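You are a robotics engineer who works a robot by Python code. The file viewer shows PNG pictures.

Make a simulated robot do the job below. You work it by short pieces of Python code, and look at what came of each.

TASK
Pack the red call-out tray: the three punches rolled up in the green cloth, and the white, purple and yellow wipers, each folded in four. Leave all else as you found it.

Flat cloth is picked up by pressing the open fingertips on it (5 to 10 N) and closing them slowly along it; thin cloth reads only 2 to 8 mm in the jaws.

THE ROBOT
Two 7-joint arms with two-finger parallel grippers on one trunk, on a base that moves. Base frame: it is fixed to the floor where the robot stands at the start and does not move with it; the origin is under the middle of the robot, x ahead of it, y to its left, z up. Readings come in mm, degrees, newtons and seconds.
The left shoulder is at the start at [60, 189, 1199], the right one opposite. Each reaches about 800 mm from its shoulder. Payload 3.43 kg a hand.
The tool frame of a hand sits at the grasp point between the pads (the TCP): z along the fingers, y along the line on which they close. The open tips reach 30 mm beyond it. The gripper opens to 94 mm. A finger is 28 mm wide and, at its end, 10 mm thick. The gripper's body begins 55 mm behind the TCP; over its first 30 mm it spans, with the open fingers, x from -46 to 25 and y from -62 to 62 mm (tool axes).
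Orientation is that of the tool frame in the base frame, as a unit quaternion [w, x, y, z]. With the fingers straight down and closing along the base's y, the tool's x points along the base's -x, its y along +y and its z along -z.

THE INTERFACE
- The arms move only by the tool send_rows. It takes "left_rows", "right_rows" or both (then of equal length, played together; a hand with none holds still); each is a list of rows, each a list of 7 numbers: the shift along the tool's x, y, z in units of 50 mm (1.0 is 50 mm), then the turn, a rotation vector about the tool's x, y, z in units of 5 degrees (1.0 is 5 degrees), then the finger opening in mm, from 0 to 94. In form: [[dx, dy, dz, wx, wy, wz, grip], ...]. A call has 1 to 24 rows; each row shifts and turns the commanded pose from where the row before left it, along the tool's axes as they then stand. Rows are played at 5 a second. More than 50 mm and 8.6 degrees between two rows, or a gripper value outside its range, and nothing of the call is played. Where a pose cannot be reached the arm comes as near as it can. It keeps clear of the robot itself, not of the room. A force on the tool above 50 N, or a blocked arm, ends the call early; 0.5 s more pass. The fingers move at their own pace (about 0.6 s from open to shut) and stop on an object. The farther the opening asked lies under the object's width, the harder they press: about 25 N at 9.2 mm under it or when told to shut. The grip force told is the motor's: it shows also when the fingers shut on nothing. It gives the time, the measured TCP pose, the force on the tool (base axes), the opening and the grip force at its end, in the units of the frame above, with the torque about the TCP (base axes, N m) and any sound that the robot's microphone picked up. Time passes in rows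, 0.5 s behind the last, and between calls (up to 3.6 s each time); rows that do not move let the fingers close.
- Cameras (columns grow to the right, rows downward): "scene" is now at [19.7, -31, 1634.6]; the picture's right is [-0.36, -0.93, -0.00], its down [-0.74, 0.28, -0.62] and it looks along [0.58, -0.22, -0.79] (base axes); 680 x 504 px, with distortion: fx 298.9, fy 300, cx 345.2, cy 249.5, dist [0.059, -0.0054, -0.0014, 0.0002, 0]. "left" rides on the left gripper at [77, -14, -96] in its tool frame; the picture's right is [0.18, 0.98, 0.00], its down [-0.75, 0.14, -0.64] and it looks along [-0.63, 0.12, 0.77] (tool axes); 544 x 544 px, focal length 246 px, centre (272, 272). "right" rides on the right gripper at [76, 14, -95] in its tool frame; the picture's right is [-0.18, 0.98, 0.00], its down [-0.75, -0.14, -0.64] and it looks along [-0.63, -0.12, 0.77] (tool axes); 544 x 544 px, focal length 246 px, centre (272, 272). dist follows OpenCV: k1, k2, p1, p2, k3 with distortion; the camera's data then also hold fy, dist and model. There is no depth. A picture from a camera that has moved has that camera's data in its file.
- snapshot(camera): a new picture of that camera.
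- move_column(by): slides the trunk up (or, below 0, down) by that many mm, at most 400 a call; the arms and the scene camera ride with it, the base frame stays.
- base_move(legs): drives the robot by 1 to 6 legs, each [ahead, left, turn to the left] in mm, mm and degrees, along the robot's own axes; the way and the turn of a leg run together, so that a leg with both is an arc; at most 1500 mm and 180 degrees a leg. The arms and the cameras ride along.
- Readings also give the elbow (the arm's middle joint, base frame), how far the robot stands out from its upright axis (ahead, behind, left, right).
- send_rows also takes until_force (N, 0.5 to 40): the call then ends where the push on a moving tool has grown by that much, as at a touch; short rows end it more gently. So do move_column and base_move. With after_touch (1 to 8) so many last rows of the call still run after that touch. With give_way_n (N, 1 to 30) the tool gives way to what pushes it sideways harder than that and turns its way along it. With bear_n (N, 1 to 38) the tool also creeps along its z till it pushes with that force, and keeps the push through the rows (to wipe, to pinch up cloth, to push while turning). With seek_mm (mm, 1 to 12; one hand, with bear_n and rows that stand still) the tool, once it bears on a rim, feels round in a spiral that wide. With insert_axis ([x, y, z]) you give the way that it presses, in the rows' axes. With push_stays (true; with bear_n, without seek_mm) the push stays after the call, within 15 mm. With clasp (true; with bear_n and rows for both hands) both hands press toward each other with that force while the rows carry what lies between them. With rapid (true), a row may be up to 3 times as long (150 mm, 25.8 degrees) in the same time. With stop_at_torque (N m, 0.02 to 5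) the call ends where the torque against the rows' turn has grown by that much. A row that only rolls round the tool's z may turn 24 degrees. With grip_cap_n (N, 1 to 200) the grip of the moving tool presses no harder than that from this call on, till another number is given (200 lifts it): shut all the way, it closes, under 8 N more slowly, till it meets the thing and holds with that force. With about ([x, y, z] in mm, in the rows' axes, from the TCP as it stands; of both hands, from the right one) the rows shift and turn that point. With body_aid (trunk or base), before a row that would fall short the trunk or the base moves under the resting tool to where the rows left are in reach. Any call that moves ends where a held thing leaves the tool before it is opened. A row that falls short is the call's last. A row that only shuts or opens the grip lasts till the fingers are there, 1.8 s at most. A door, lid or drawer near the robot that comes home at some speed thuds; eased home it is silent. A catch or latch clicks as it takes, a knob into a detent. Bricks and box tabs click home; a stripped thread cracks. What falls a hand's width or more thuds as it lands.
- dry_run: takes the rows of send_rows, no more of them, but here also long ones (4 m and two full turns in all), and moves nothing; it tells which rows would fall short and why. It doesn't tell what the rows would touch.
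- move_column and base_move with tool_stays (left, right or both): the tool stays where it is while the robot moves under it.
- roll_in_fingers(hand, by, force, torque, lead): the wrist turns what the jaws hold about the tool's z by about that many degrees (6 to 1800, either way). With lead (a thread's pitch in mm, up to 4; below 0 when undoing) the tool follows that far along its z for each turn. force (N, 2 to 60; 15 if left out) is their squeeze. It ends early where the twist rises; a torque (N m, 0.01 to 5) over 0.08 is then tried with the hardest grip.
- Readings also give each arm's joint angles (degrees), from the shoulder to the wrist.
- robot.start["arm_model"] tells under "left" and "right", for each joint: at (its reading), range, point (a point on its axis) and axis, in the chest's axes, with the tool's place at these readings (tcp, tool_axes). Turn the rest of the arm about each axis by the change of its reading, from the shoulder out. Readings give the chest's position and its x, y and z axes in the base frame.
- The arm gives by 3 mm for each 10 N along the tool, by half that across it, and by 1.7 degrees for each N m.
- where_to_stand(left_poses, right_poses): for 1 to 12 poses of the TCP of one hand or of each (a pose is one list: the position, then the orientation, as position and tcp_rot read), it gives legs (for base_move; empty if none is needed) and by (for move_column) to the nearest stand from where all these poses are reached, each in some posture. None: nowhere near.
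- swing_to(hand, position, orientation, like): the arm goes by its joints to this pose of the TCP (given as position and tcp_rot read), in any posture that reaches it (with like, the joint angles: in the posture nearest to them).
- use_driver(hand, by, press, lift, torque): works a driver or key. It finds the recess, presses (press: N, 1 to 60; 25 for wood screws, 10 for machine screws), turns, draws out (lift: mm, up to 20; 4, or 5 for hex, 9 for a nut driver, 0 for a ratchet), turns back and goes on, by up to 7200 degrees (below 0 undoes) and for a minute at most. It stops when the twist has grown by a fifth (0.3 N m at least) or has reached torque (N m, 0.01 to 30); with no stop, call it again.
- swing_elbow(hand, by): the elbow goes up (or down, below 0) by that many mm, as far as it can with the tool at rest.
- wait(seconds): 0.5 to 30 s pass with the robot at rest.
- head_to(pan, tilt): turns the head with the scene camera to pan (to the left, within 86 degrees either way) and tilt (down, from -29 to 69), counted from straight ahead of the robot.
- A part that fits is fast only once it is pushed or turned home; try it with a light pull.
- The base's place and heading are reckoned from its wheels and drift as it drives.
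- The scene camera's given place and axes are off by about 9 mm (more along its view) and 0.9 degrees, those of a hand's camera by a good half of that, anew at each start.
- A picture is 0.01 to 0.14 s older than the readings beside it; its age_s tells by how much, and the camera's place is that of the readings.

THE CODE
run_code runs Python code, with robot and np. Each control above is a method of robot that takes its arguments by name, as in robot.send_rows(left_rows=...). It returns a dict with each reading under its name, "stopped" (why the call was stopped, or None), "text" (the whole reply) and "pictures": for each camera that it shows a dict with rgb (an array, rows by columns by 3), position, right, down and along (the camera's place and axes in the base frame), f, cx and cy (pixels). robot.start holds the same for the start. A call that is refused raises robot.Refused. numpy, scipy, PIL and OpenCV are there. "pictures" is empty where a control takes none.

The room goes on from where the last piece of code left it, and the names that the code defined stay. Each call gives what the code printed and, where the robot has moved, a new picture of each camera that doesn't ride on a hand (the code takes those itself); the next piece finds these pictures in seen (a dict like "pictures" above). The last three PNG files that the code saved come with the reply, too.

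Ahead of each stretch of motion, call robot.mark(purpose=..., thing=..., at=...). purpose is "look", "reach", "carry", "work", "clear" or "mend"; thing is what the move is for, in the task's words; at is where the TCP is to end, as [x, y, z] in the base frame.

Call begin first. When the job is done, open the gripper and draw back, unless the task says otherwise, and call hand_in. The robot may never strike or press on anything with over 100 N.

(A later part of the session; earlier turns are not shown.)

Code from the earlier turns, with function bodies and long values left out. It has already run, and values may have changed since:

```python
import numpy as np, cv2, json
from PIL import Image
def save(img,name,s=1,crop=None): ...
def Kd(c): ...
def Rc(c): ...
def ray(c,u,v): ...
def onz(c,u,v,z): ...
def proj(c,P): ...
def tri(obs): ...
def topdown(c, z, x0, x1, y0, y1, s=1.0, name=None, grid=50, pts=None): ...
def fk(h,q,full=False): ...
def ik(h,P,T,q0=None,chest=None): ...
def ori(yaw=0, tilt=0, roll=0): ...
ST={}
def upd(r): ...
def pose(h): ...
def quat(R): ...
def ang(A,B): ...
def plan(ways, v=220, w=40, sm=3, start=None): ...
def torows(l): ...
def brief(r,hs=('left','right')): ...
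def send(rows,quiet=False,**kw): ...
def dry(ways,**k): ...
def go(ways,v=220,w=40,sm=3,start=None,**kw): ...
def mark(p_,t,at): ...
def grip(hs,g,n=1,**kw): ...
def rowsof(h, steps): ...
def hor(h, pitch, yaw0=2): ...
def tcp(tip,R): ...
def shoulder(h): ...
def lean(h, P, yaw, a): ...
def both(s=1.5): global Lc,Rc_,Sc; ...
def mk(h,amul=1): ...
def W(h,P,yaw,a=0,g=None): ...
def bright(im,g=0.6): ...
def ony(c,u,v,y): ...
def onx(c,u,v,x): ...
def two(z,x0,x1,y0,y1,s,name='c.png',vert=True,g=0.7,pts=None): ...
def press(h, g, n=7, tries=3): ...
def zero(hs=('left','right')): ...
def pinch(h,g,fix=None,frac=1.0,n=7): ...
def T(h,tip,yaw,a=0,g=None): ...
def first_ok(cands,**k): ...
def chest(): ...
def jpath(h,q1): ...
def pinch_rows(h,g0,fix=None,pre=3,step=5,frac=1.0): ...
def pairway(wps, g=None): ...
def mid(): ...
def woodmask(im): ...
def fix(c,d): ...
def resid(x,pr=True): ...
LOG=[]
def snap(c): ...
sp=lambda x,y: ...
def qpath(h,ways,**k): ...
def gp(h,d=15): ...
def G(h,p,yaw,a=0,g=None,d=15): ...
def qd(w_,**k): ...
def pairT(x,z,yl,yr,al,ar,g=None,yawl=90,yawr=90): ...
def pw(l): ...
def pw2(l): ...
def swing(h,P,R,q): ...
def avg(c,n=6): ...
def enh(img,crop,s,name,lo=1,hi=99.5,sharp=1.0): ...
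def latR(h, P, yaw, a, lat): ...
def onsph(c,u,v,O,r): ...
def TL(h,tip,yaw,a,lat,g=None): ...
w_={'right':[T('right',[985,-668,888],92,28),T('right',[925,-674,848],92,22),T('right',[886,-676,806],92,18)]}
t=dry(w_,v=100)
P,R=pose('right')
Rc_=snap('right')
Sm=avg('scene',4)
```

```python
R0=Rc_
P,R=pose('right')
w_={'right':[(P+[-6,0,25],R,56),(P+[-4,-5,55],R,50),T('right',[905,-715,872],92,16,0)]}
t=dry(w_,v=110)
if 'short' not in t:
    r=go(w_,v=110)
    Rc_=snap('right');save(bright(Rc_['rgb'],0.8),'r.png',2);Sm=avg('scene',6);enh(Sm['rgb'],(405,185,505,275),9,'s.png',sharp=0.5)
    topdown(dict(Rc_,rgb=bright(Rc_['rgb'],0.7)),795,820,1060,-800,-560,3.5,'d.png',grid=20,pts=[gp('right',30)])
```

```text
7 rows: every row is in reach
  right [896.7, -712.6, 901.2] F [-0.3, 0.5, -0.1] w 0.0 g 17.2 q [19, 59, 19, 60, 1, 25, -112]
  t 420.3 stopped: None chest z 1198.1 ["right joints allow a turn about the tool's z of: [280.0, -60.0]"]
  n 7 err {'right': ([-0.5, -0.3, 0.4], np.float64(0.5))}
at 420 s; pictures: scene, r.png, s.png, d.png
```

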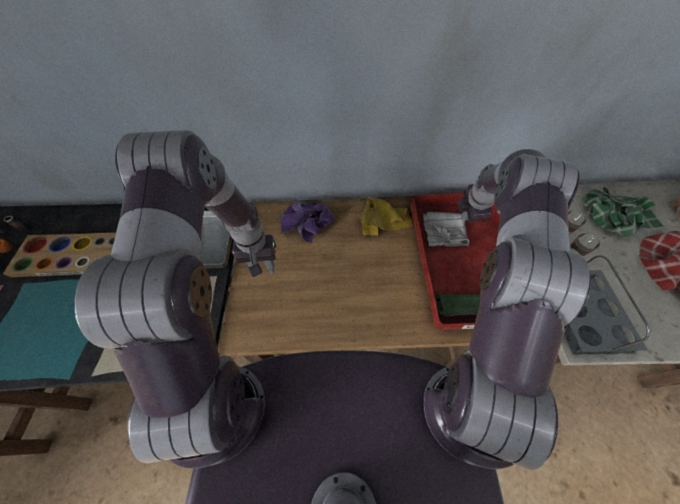

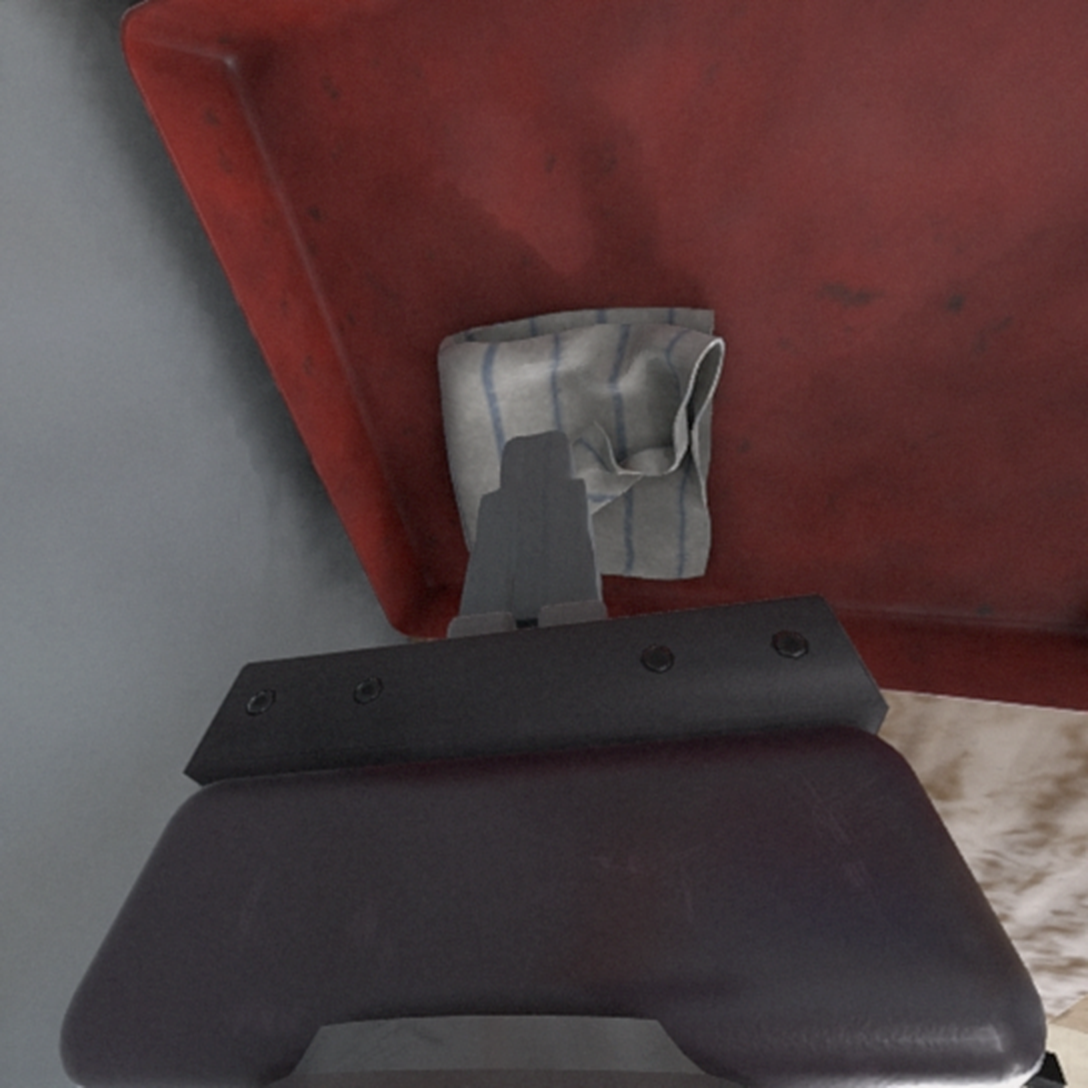

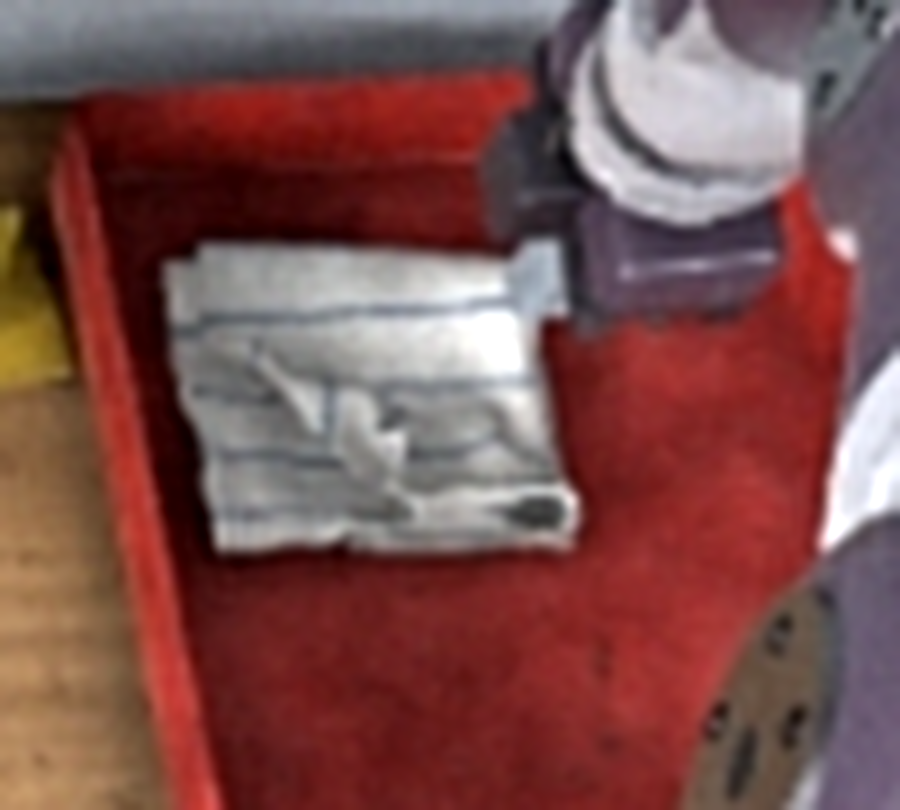

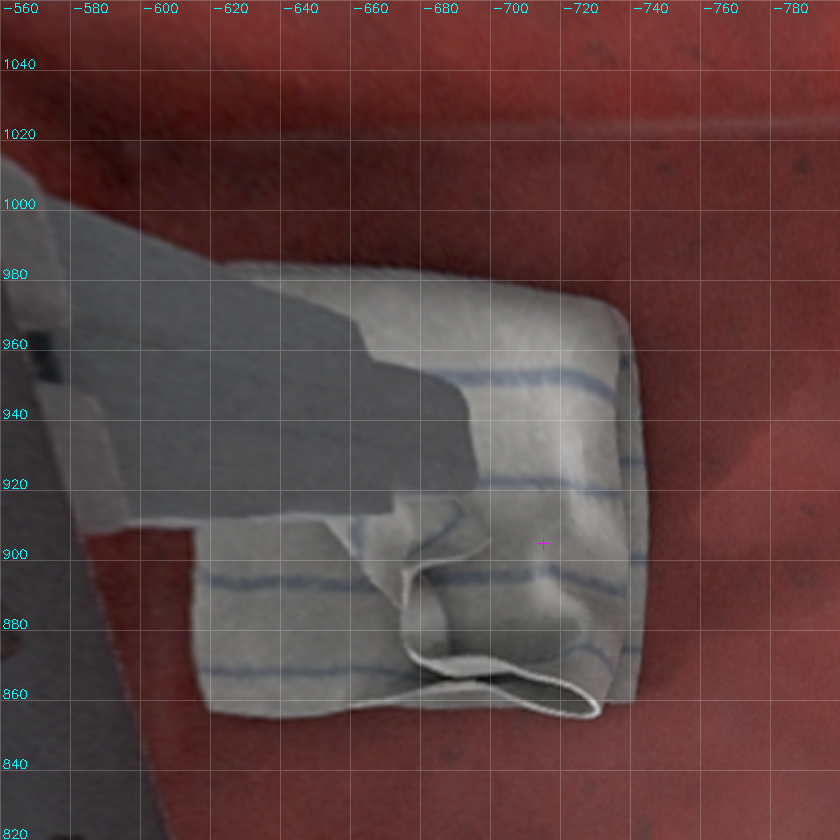

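```python
for a,b in [((252.5,191.3),(300,211)),((266.3,228),(307,235)),((298.8,228),(336,235)),((325,121),(360,170)),((143,143),(220,174)),((327,104),(356.5,155))]:
    print(tri([(R0,*a),(Rc_,*b)]))
print(tri([(Rc_,300,211),(Sm,405+405/9,185+432/9)]))
enh(Rc_['rgb'],(210,140,380,300),6,'r.png',sharp=0.4)
```

```text
(array([ 904.3, -697.6,  791.5]), [0.7, 0.7])
(array([ 899.8, -672.2,  789.4]), [1.4, 1.4])
(array([ 872.1, -681.2,  806.7]), [1.6, 1.6])
(array([ 857. , -731.6,  802.2]), [0.9, 0.9])
(array([ 974.3, -732.3,  791.9]), [1.9, 1.9])
(array([ 859.8, -737. ,  776.6]), [0.6, 0.6])
(array([ 905.6, -696.8,  789.7]), [1.3, 1.3])
at 420 s; pictures: r.png
```

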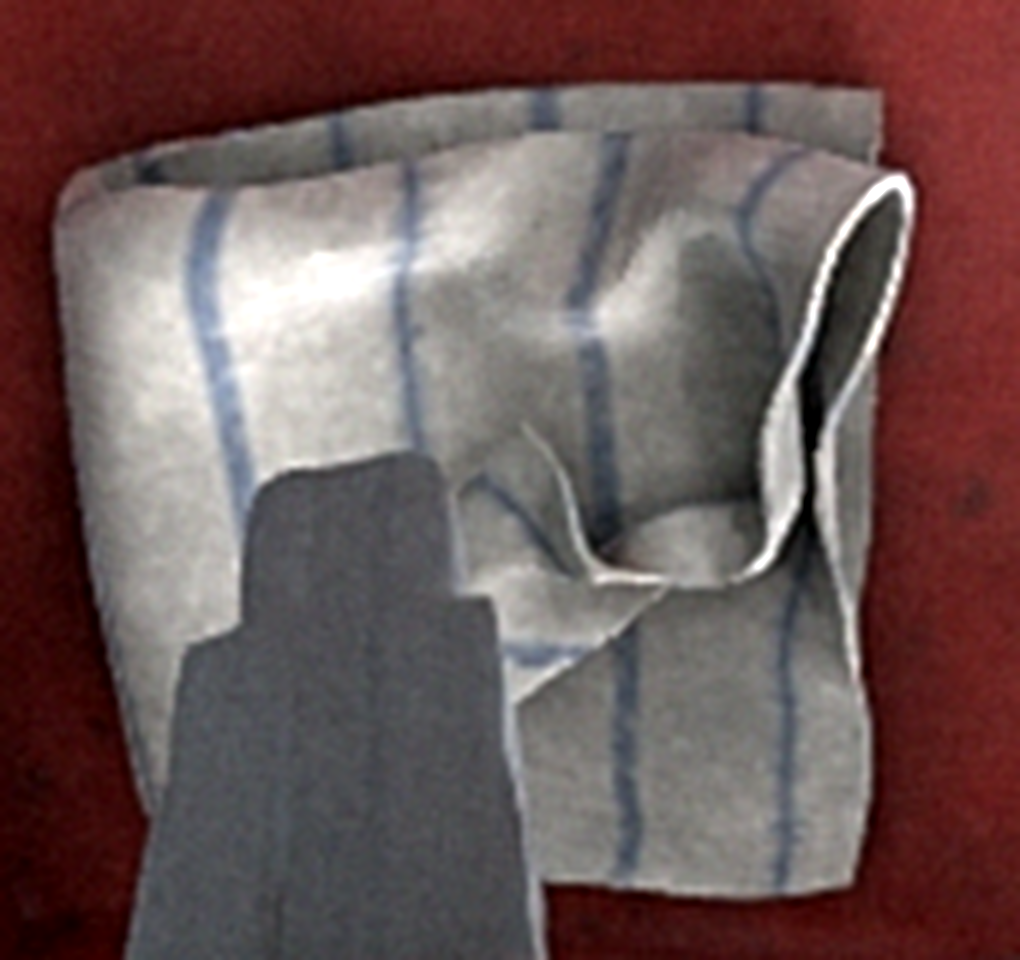

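```python
w_={'right':[T('right',[890,-706,825],92,10,0),T('right',[890,-704,797],92,8,0),T('right',[886,-665,795],92,8,0),T('right',[872,-622,795],92,8,0),T('right',[866,-618,815],92,8,0),T('right',[870,-690,870],92,10,0)]}
v=[110,60,55,55,60,130];t=dry(w_,v=v,sm=2)
if 'short' not in t:
    mark('mend','white wiper',w_['right'][3][0]);r=go(w_,v=v,sm=2)
    Rc_=snap('right');save(bright(Rc_['rgb'],0.8),'r.png',2);Sm=avg('scene',6);enh(Sm['rgb'],(405,185,505,275),9,'s.png',sharp=0.5)
    topdown(dict(Rc_,rgb=bright(Rc_['rgb'],0.7)),790,820,1060,-800,-560,3.5,'d.png',grid=20,pts=[gp('right',30)])
```

```text
19 rows: every row is in reach
  right [865.2, -688.0, 900.0] F [0.2, 0.4, -0.3] w 0.0 g 17.3 q [18, 56, 21, 64, 0, 30, -110]
  t 424.6 stopped: None chest z 1198.1 ["right joints allow a turn about the tool's z of: [280.0, -60.0]"]
  n 19 err {'right': ([0.2, 0.4, 0.5], np.float64(0.6))}
at 425 s; pictures: scene, r.png, s.png, d.png
```

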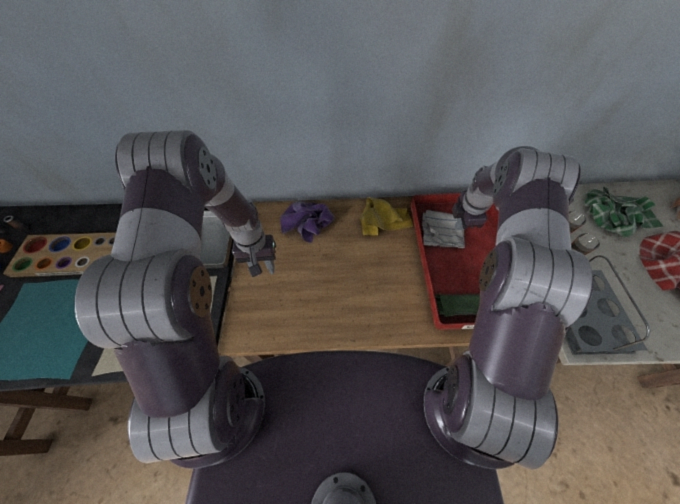

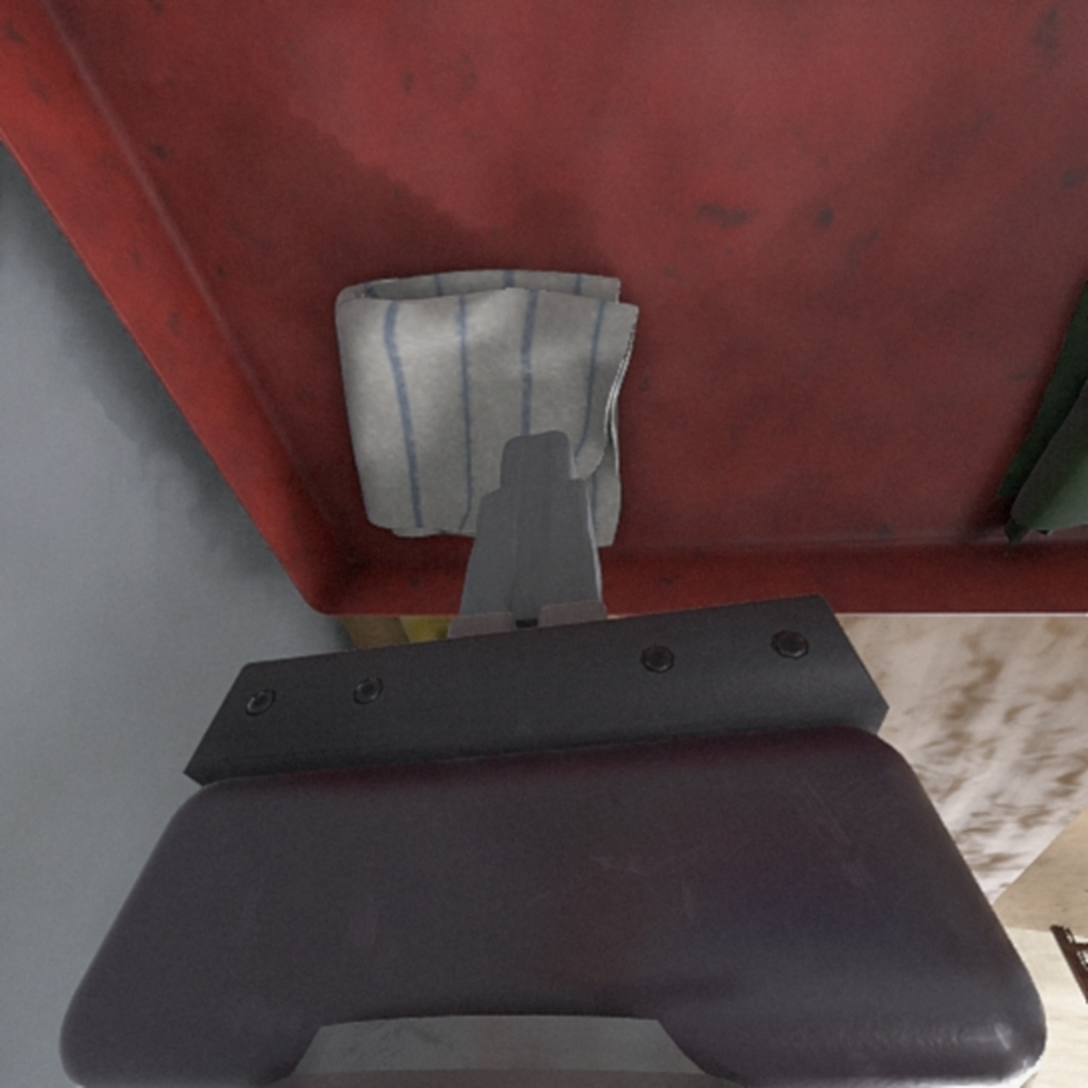

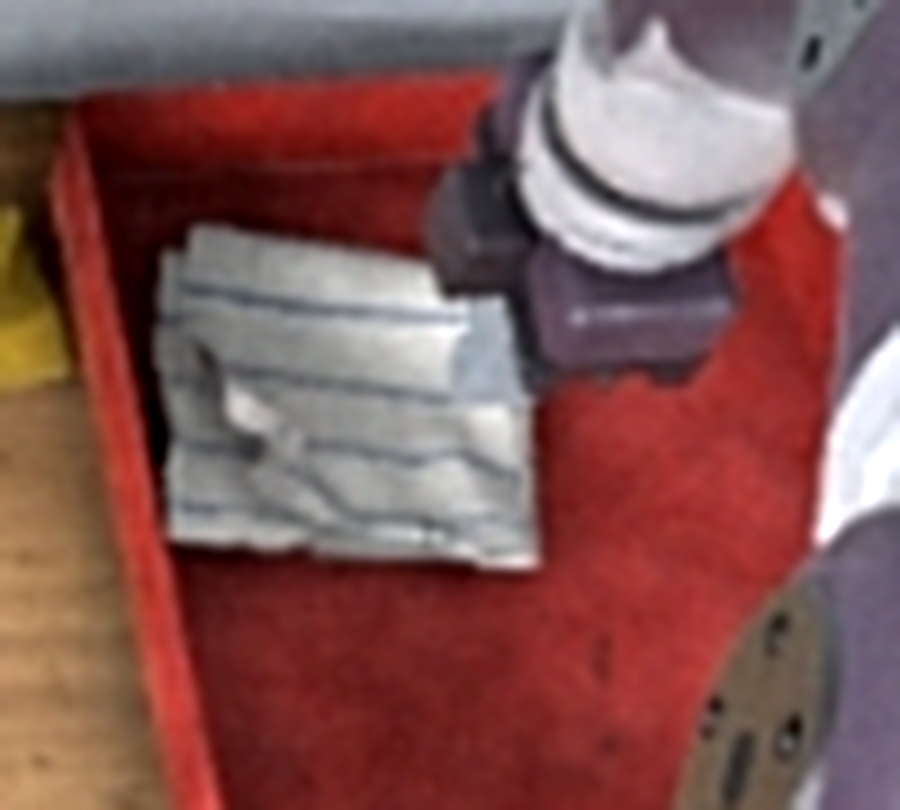

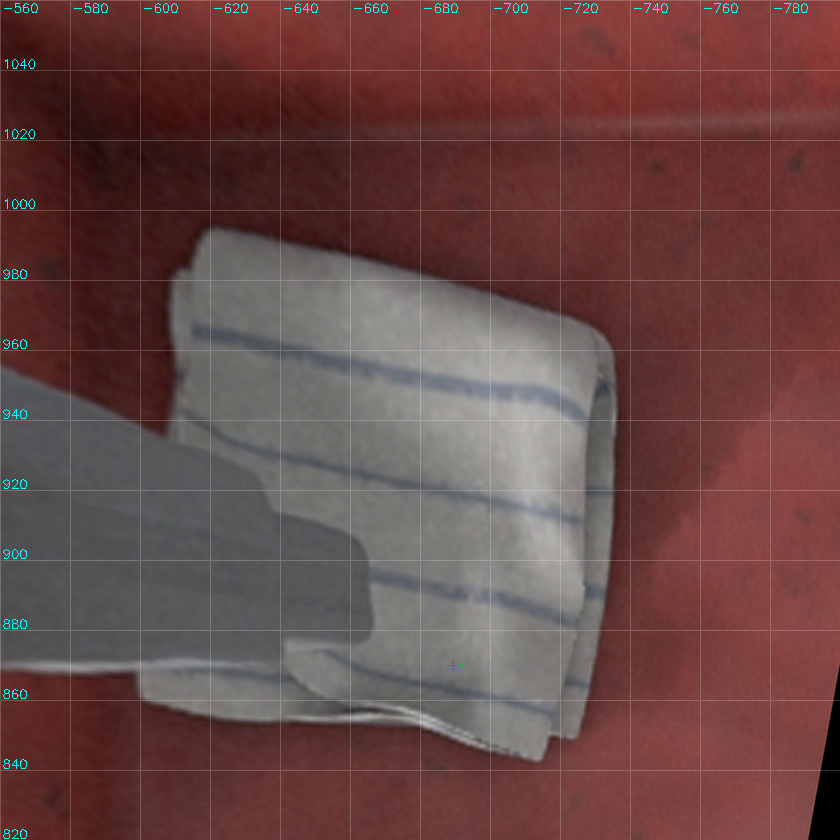

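```python
R0=Rc_
w_={'right':[T('right',[938,-655,838],92,16,0)]}
t=dry(w_,v=110)
if 'short' not in t:
    r=go(w_,v=110)
    Rc_=snap('right');save(bright(Rc_['rgb'],0.8),'r.png',2);Sm=avg('scene',6);enh(Sm['rgb'],(405,185,505,275),9,'s.png',sharp=0.5)
    topdown(dict(Rc_,rgb=bright(Rc_['rgb'],0.7)),790,820,1060,-800,-560,3.5,'d.png',grid=20,pts=[gp('right',30)])
```

```text
6 rows: every row is in reach
  right [929.6, -652.9, 866.4] F [-0.2, 0.1, 0.3] w 0.0 g 17.4 q [12, 69, 16, 51, 0, 28, -104]
  t 426.2 stopped: None chest z 1198.2 ["right joints allow a turn about the tool's z of: [270.0, -60.0]"]
  n 6 err {'right': ([-0.3, 0.3, -0.4], np.float64(0.2))}
at 426 s; pictures: scene, r.png, s.png, d.png
```

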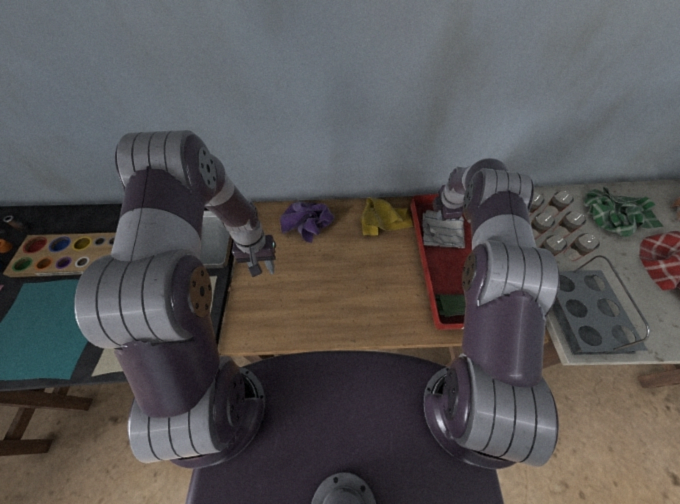

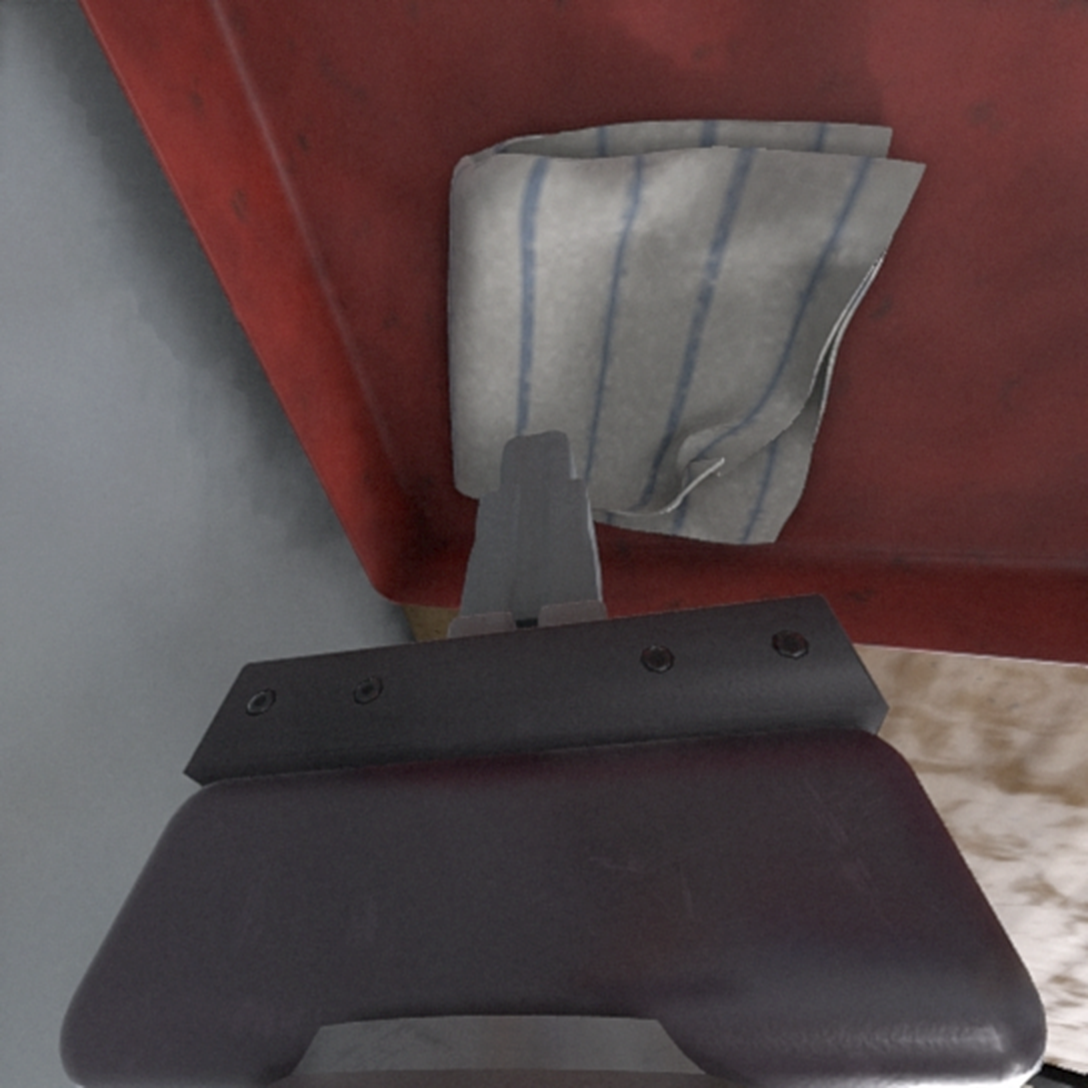

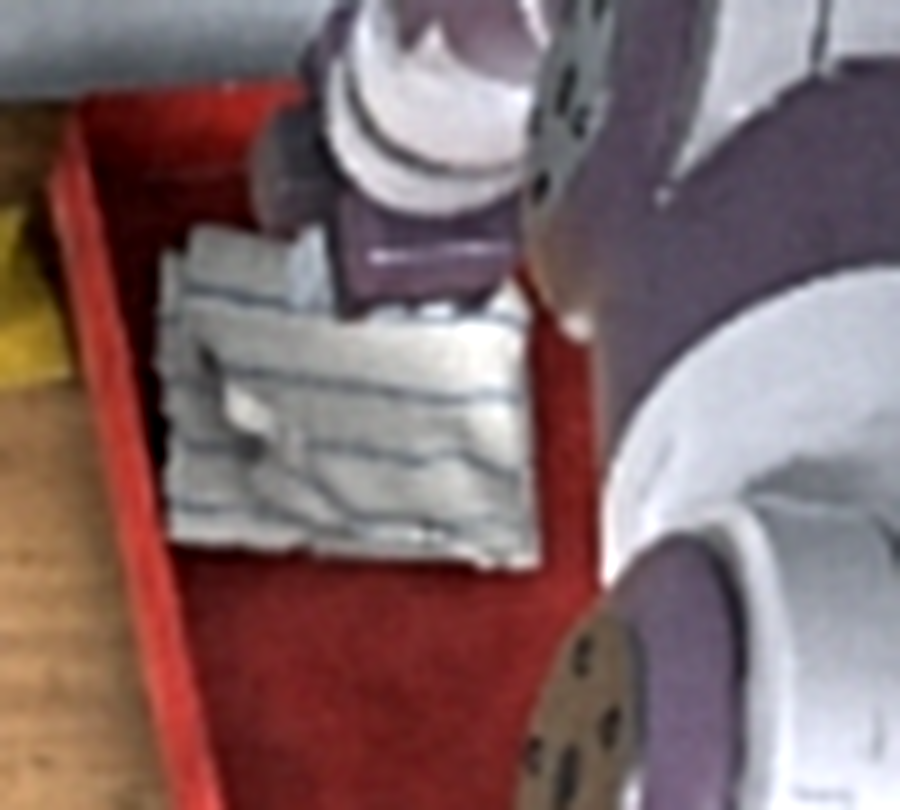

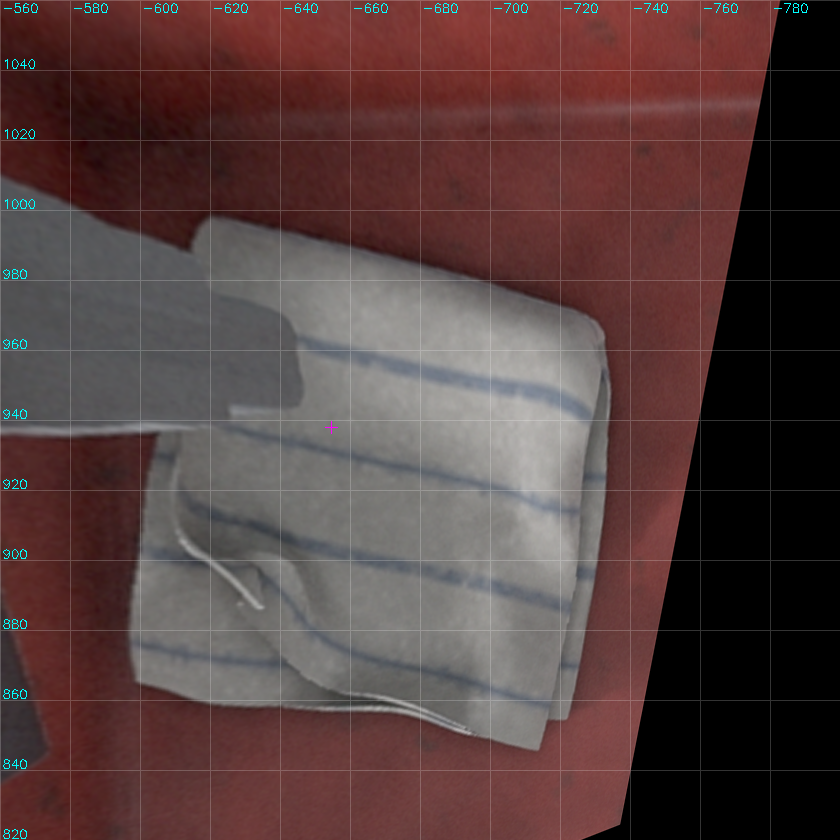

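```python
w_={'right':[T('right',[925,-645,803],92,12,0),T('right',[905,-634,799],92,9,0),T('right',[877,-619,798],92,5,0)]}
v=[80,50,50];t=dry(w_,v=v,sm=2)
if 'short' not in t:
    mark('mend','white wiper',w_['right'][-1][0]);r=go(w_,v=v,sm=2)
    zero(['right']);press('right',0,5)
    r=go({'right':[T('right',[877,-619,830],92,6,10),T('right',[850,-690,900],80,8,30)]},v=[90,160])
    Rc_=snap('right');save(bright(Rc_['rgb'],0.8),'r.png',2);Sm=avg('scene',6);enh(Sm['rgb'],(405,185,505,275),9,'s.png',sharp=0.5)
```

```text
9 rows: every row is in reach
  right [874.8, -618.6, 828.6] F [0.7, 0.1, -0.1] w 0.0 g 17.3 q [10, 69, 19, 55, 0, 32, -102]
  t 428.4 stopped: None chest z 1198.1 ["right joints allow a turn about the tool's z of: [270.0, -70.0]"]
  n 9 err {'right': ([0.4, -0.1, 0.7], np.float64(0.3))}
  right [875.8, -619.1, 818.9] F [-0.3, -0.1, 3.7] w 0.0 g 17.4 q [10, 71, 18, 54, 0, 32, -103]
  t 430.5 stopped: None chest z 1198.3 ["right joints allow a turn about the tool's z of: [270.0, -70.0]"]
  right [846.0, -688.5, 928.1] F [-0.1, 0.2, -0.4] w 31.0 g 0.1 q [18, 49, 22, 69, 0, 31, -99]
  t 433.0 stopped: None chest z 1198.3 ["right joints allow a turn about the tool's z of: [270.0, -70.0]"]
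  n 8 err {'right': ([-0.0, 0.2, -1.6], np.float64(0.2))}
at 433 s; pictures: scene, r.png, s.png
```

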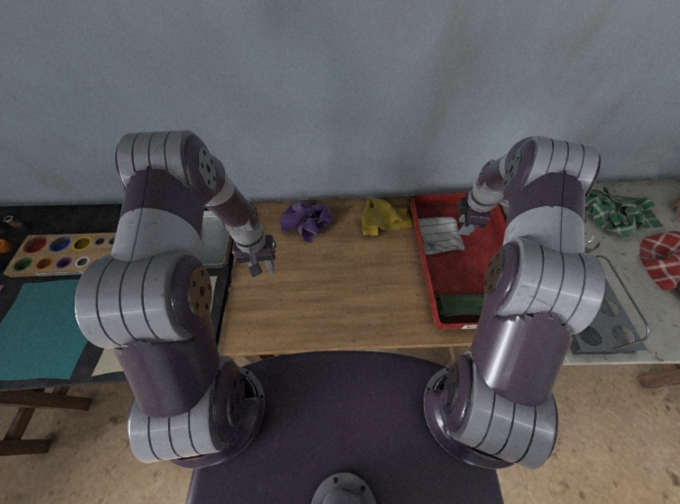

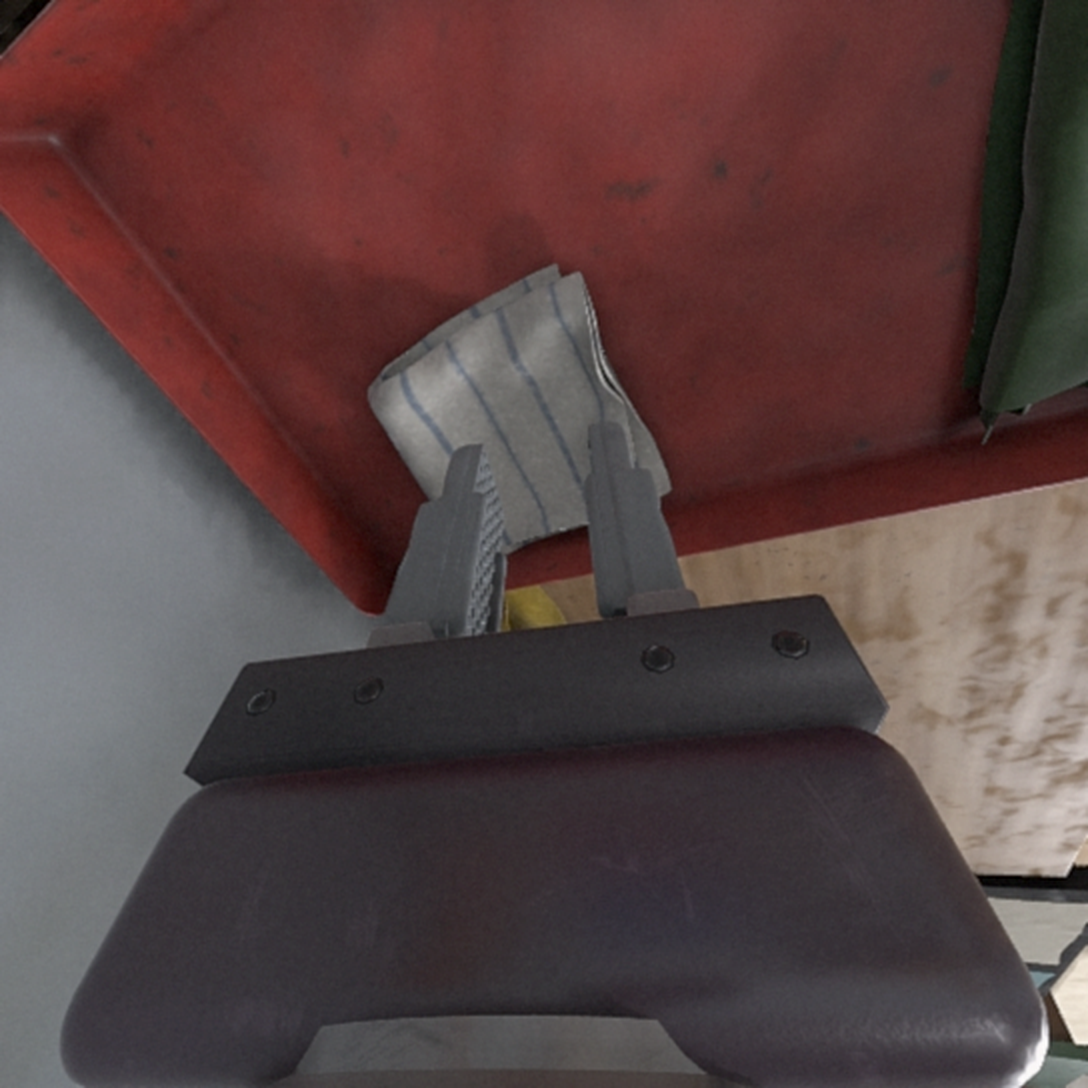

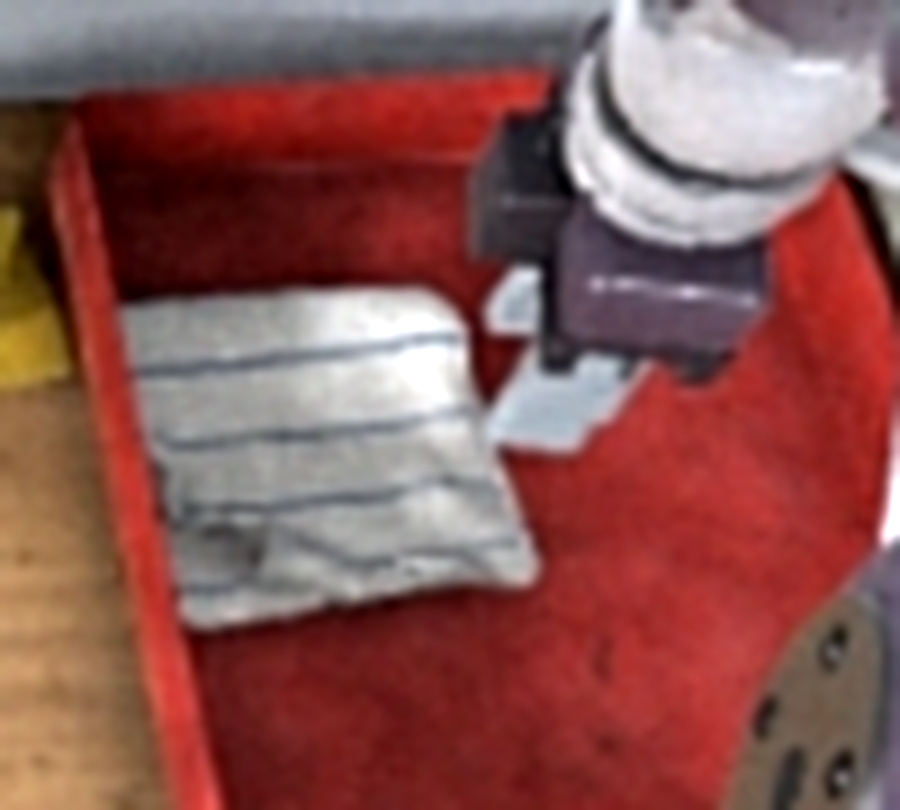

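```python
w_={'right':[T('right',[925,-545,905],10,18,30)]}
t=dry(w_,v=160)
if 'short' not in t:
    mark('reach','yellow wiper',w_['right'][0][0]);r=go(w_,v=160)
    Rc_=avg('right',3);save(bright(Rc_['rgb'],0.8),'r.png',2);Sm=avg('scene',6);enh(Sm['rgb'],(270,185,480,275),5,'s.png',sharp=0.5)
    topdown(dict(Rc_,rgb=bright(Rc_['rgb'],0.7)),788,790,1080,-740,-370,3,'d.png',grid=50,pts=[gp('right',30)])
```

```text
11 rows: every row is in reach
  right [916.3, -545.0, 933.1] F [-2.2, 1.1, -2.5] w 31.0 g 0.1 q [1, 51, 21, 67, -1, 23, -11]
  t 435.7 stopped: None chest z 1198.1 ["right joints allow a turn about the tool's z of: [180.0, -160.0]"]
  n 11 err {'right': ([0.6, -0.3, -0.4], np.float64(0.2))}
at 436 s; pictures: scene, r.png, s.png, d.png
```

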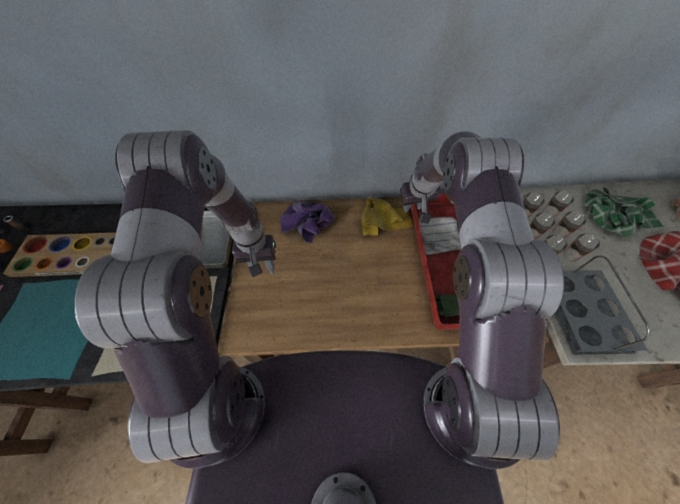

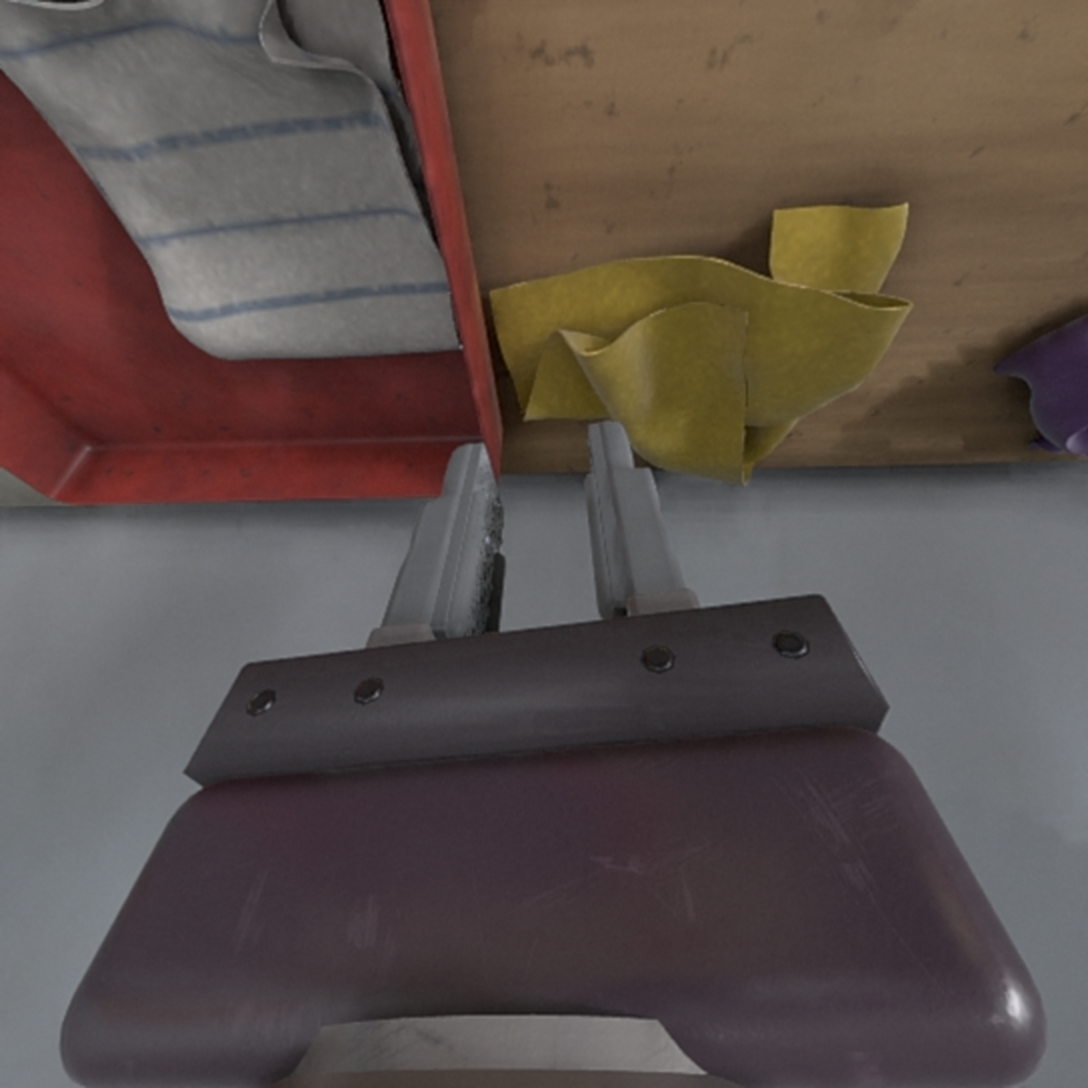

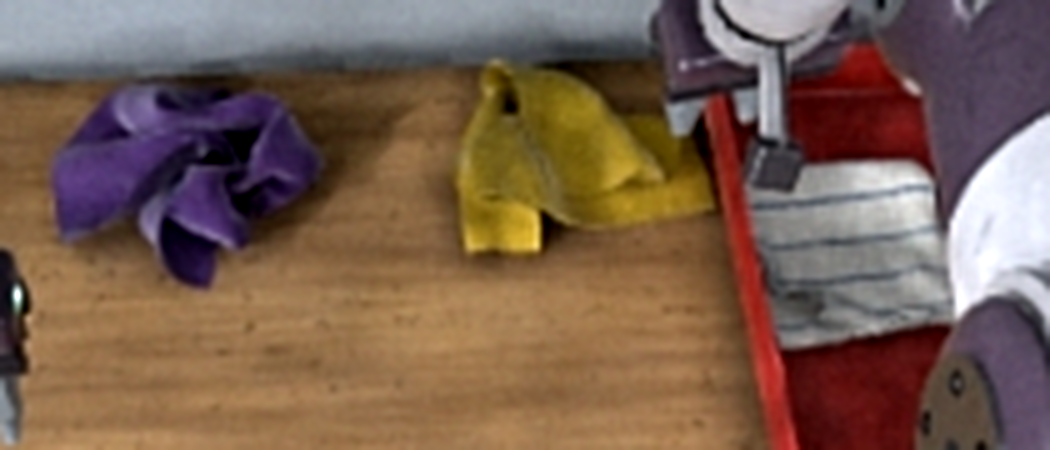

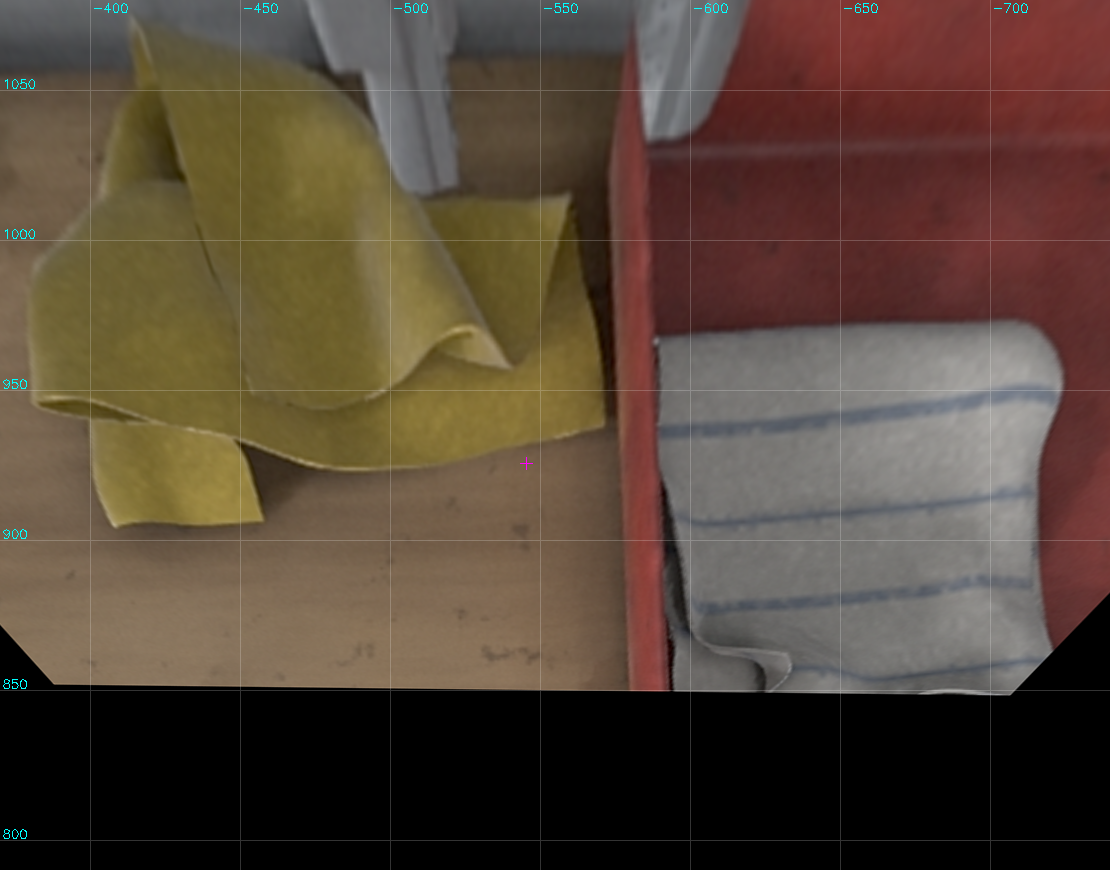

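```python
seenp=set()
for i,(c,p_,b) in enumerate(LOG):
    if c=='scene' or i<len(LOG)-260: continue
    k=(c,tuple(np.round(np.array(p_['position'])/5)))
    if k in seenp: continue
    seenp.add(k)
    uv=np.array(proj(p_,[930,-450,790])).ravel()
    if 20<uv[0]<520 and 10<uv[1]<300: print(i,c,np.round(p_['position']),uv.round())
```

```text
6 left [ 653. -217. 1218.] [223. 165.]
7 right [ 601. -618.  960.] [ 79. 144.]
12 left [ 721. -337. 1292.] [285.  39.]
19 right [ 546. -405.  982.] [100. 129.]
21 left [ 723. -336. 1292.] [283.  38.]
25 right [ 683. -531. 1144.] [281.  91.]
28 right [ 754. -532.  953.] [278. 143.]
31 right [ 637. -522.  876.] [ 97. 176.]
34 right [ 622. -538.  961.] [159. 149.]
41 right [ 785. -617. 1200.] [267. 191.]
55 left [ 714. -230.  980.] [ 28. 280.]
59 left [ 699. -335. 1270.] [252.  36.]
62 left [ 804. -267. 1313.] [353. 109.]
74 left [ 746. -114. 1230.] [231. 102.]
95 left [ 701. -240. 1187.] [140. 150.]
96 right [ 760. -519. 1195.] [223. 121.]
101 left [ 742. -162. 1147.] [174. 206.]
102 right [ 808. -517. 1176.] [245. 125.]
126 right [ 705. -452.  974.] [ 52. 237.]
130 right [ 819. -728. 1191.] [307. 264.]
152 right [ 741. -734. 1178.] [235. 269.]
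205 right [ 813. -543. 1000.] [386. 137.]
at 436 s; pictures: none, as the robot has not moved
```

```python
def cropat(c,P,half,s):
    uv=np.array(proj(c,P)).ravel();u0=int(np.clip(uv[0]-half,0,544-2*half));v0=int(np.clip(uv[1]-half,0,544-2*half))
    a=bright(np.asarray(c['rgb'])[v0:v0+2*half,u0:u0+2*half].astype(np.uint8),0.65)
    print('origin',u0,v0,'scale',s);return cv2.resize(np.asarray(a).astype(np.uint8),None,fx=s,fy=s,interpolation=cv2.INTER_CUBIC)
V28=LOG[28][1];V126=LOG[126][1];V31=LOG[31][1];V55=LOG[55][1]
Image.fromarray(np.vstack([np.hstack([cropat(V28,[960,-470,800],90,3),cropat(V126,[960,-470,800],90,3)]),np.hstack([cropat(V31,[960,-470,800],90,3),cropat(V55,[960,-470,800],90,3)])])).save('c.png')
```

```text
origin 152 32 scale 3
origin 0 151 scale 3
origin 0 71 scale 3
origin 0 213 scale 3
at 436 s; pictures: c.png
```

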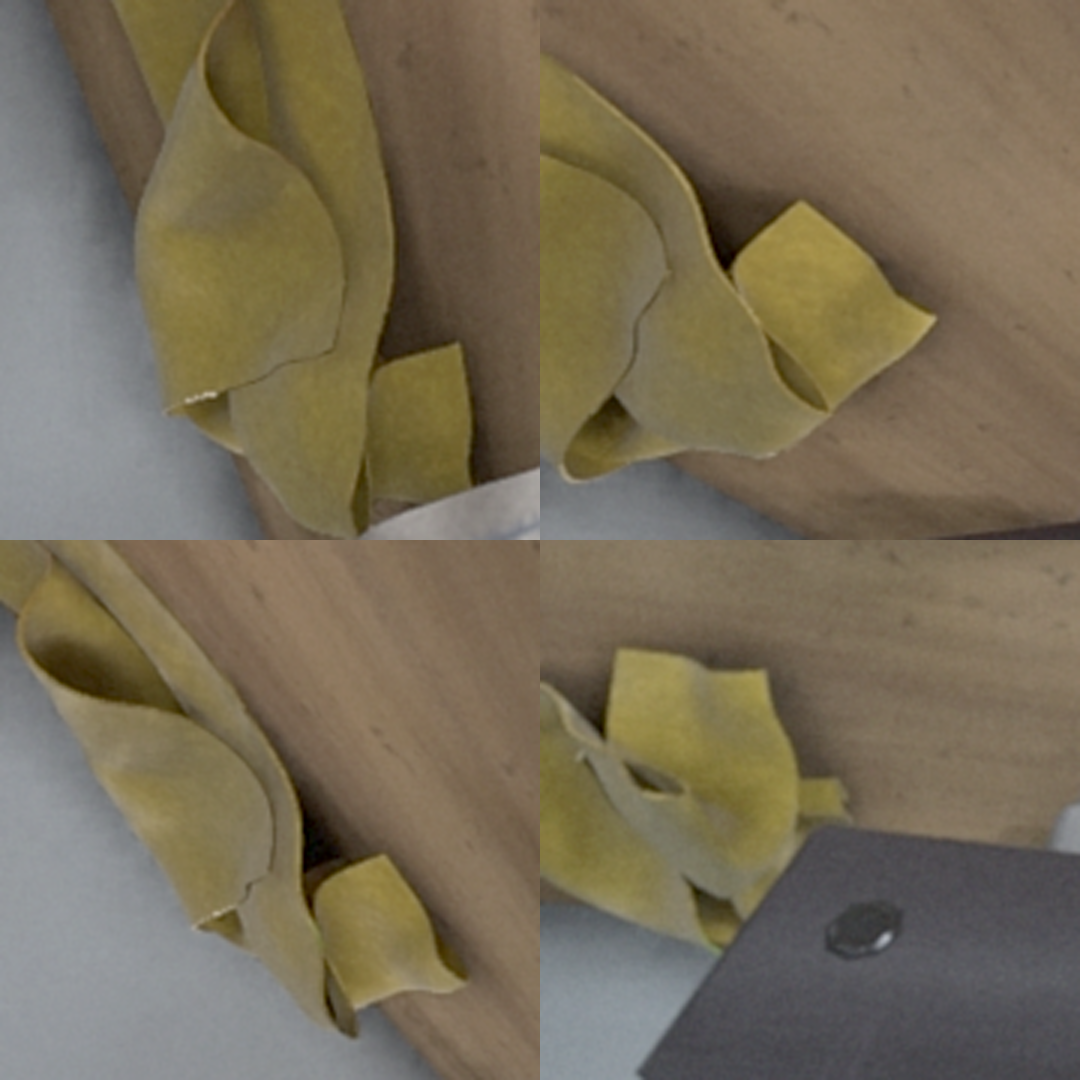

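```python
def p28(u,v):return (V28,152+u/3,32+v/3)
def p126(u,v):return (V126,(u-540)/3,151+v/3)
def p31(u,v):return (V31,u/3,71+(v-540)/3)
def p55(u,v):return (V55,(u-540)/3,213+(v-540)/3)
def pn(u,v):return (Rc_,u/2,v/2)
print('tab right',tri([p28(460,342),p126(802,200),p31(386,855),p55(617,648),pn(774,209)]))
print('tab left',tri([p126(937,318),p31(467,981),p55(766,670),pn(907,204)]))
print('loop',tri([p28(360,534),p126(828,412),p31(355,1036),p55(686,790),pn(912,305)]))
print('D',tri([p28(336,348),p126(668,274),p31(269,872),pn(748,313)]))
V41=LOG[41][1];V102=LOG[102][1]
print('A',onz(Rc_,245.5,146,781),'far fold',onz(Rc_,262,210,781))
print('tab right edge top',tri([p28(375,372),p126(733,268),p31(312,900),pn(771,272)]))
```

```text
tab right (array([ 905.1, -447.1,  775.5]), [5.2, 3.7, 5.4, 5.5, 8.5])
tab left (array([ 902.1, -398.6,  778.2]), [3.4, 4.2, 4.4, 7.5])
loop (array([ 919.3, -402.3,  819.8]), [4.4, 4.3, 5.0, 5.0, 7.1])
D (array([ 943.8, -449.8,  793.7]), [3.9, 3.7, 3.8, 5.9])
A [ 942.86668172 -571.47763911  781.        ] far fold [1022.02282776 -560.0309323   781.        ]
tab right edge top (array([ 927.2, -442.8,  792.7]), [3.9, 4.0, 6.1, 8.4])
at 436 s; pictures: none, as the robot has not moved
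```

```python
for a in (0,3,6):
    print(a,qd({'right':[T('right',[945,-553,840],90,8,24),T('right',[950,-553,780],90,a,24)]},v=130))
print(ST['stands out'],ST['trunk travel left (down, up)'],ST['robot x, y, heading'])
```

```text
0 right hand would fall short: row 13, 14, 15 (row 13: joint 6 at its end (1 is at the shoulder); short by 4.0 mm and 1.0 degrees; no clear posture reaches the last pose from here; it does with the base 100.0 mm ahead and 0.0 to the left; it does with the tool turned by [0.0, -30.0, 0.0] degrees about the base axes; with body_aid the robot looks for a place from which the rows are in reach)
3 right hand would fall short: row 14, 15 (row 14: joint 6 at its end (1 is at the shoulder); short by 9.0 mm and 1.0 degrees; no clear posture reaches the last pose from here; it does with the base 100.0 mm ahead and 0.0 to the left; it does with the tool turned by [0.0, -30.0, 0.0] degrees about the base axes; with body_aid the robot looks for a place from which the rows are in reach)
6 every row is in reach
[640.0, 260.0, 280.0, 260.0] [-771.0, 219.0] [301.0, -335.3, -0.6]
at 436 s; pictures: scene
```

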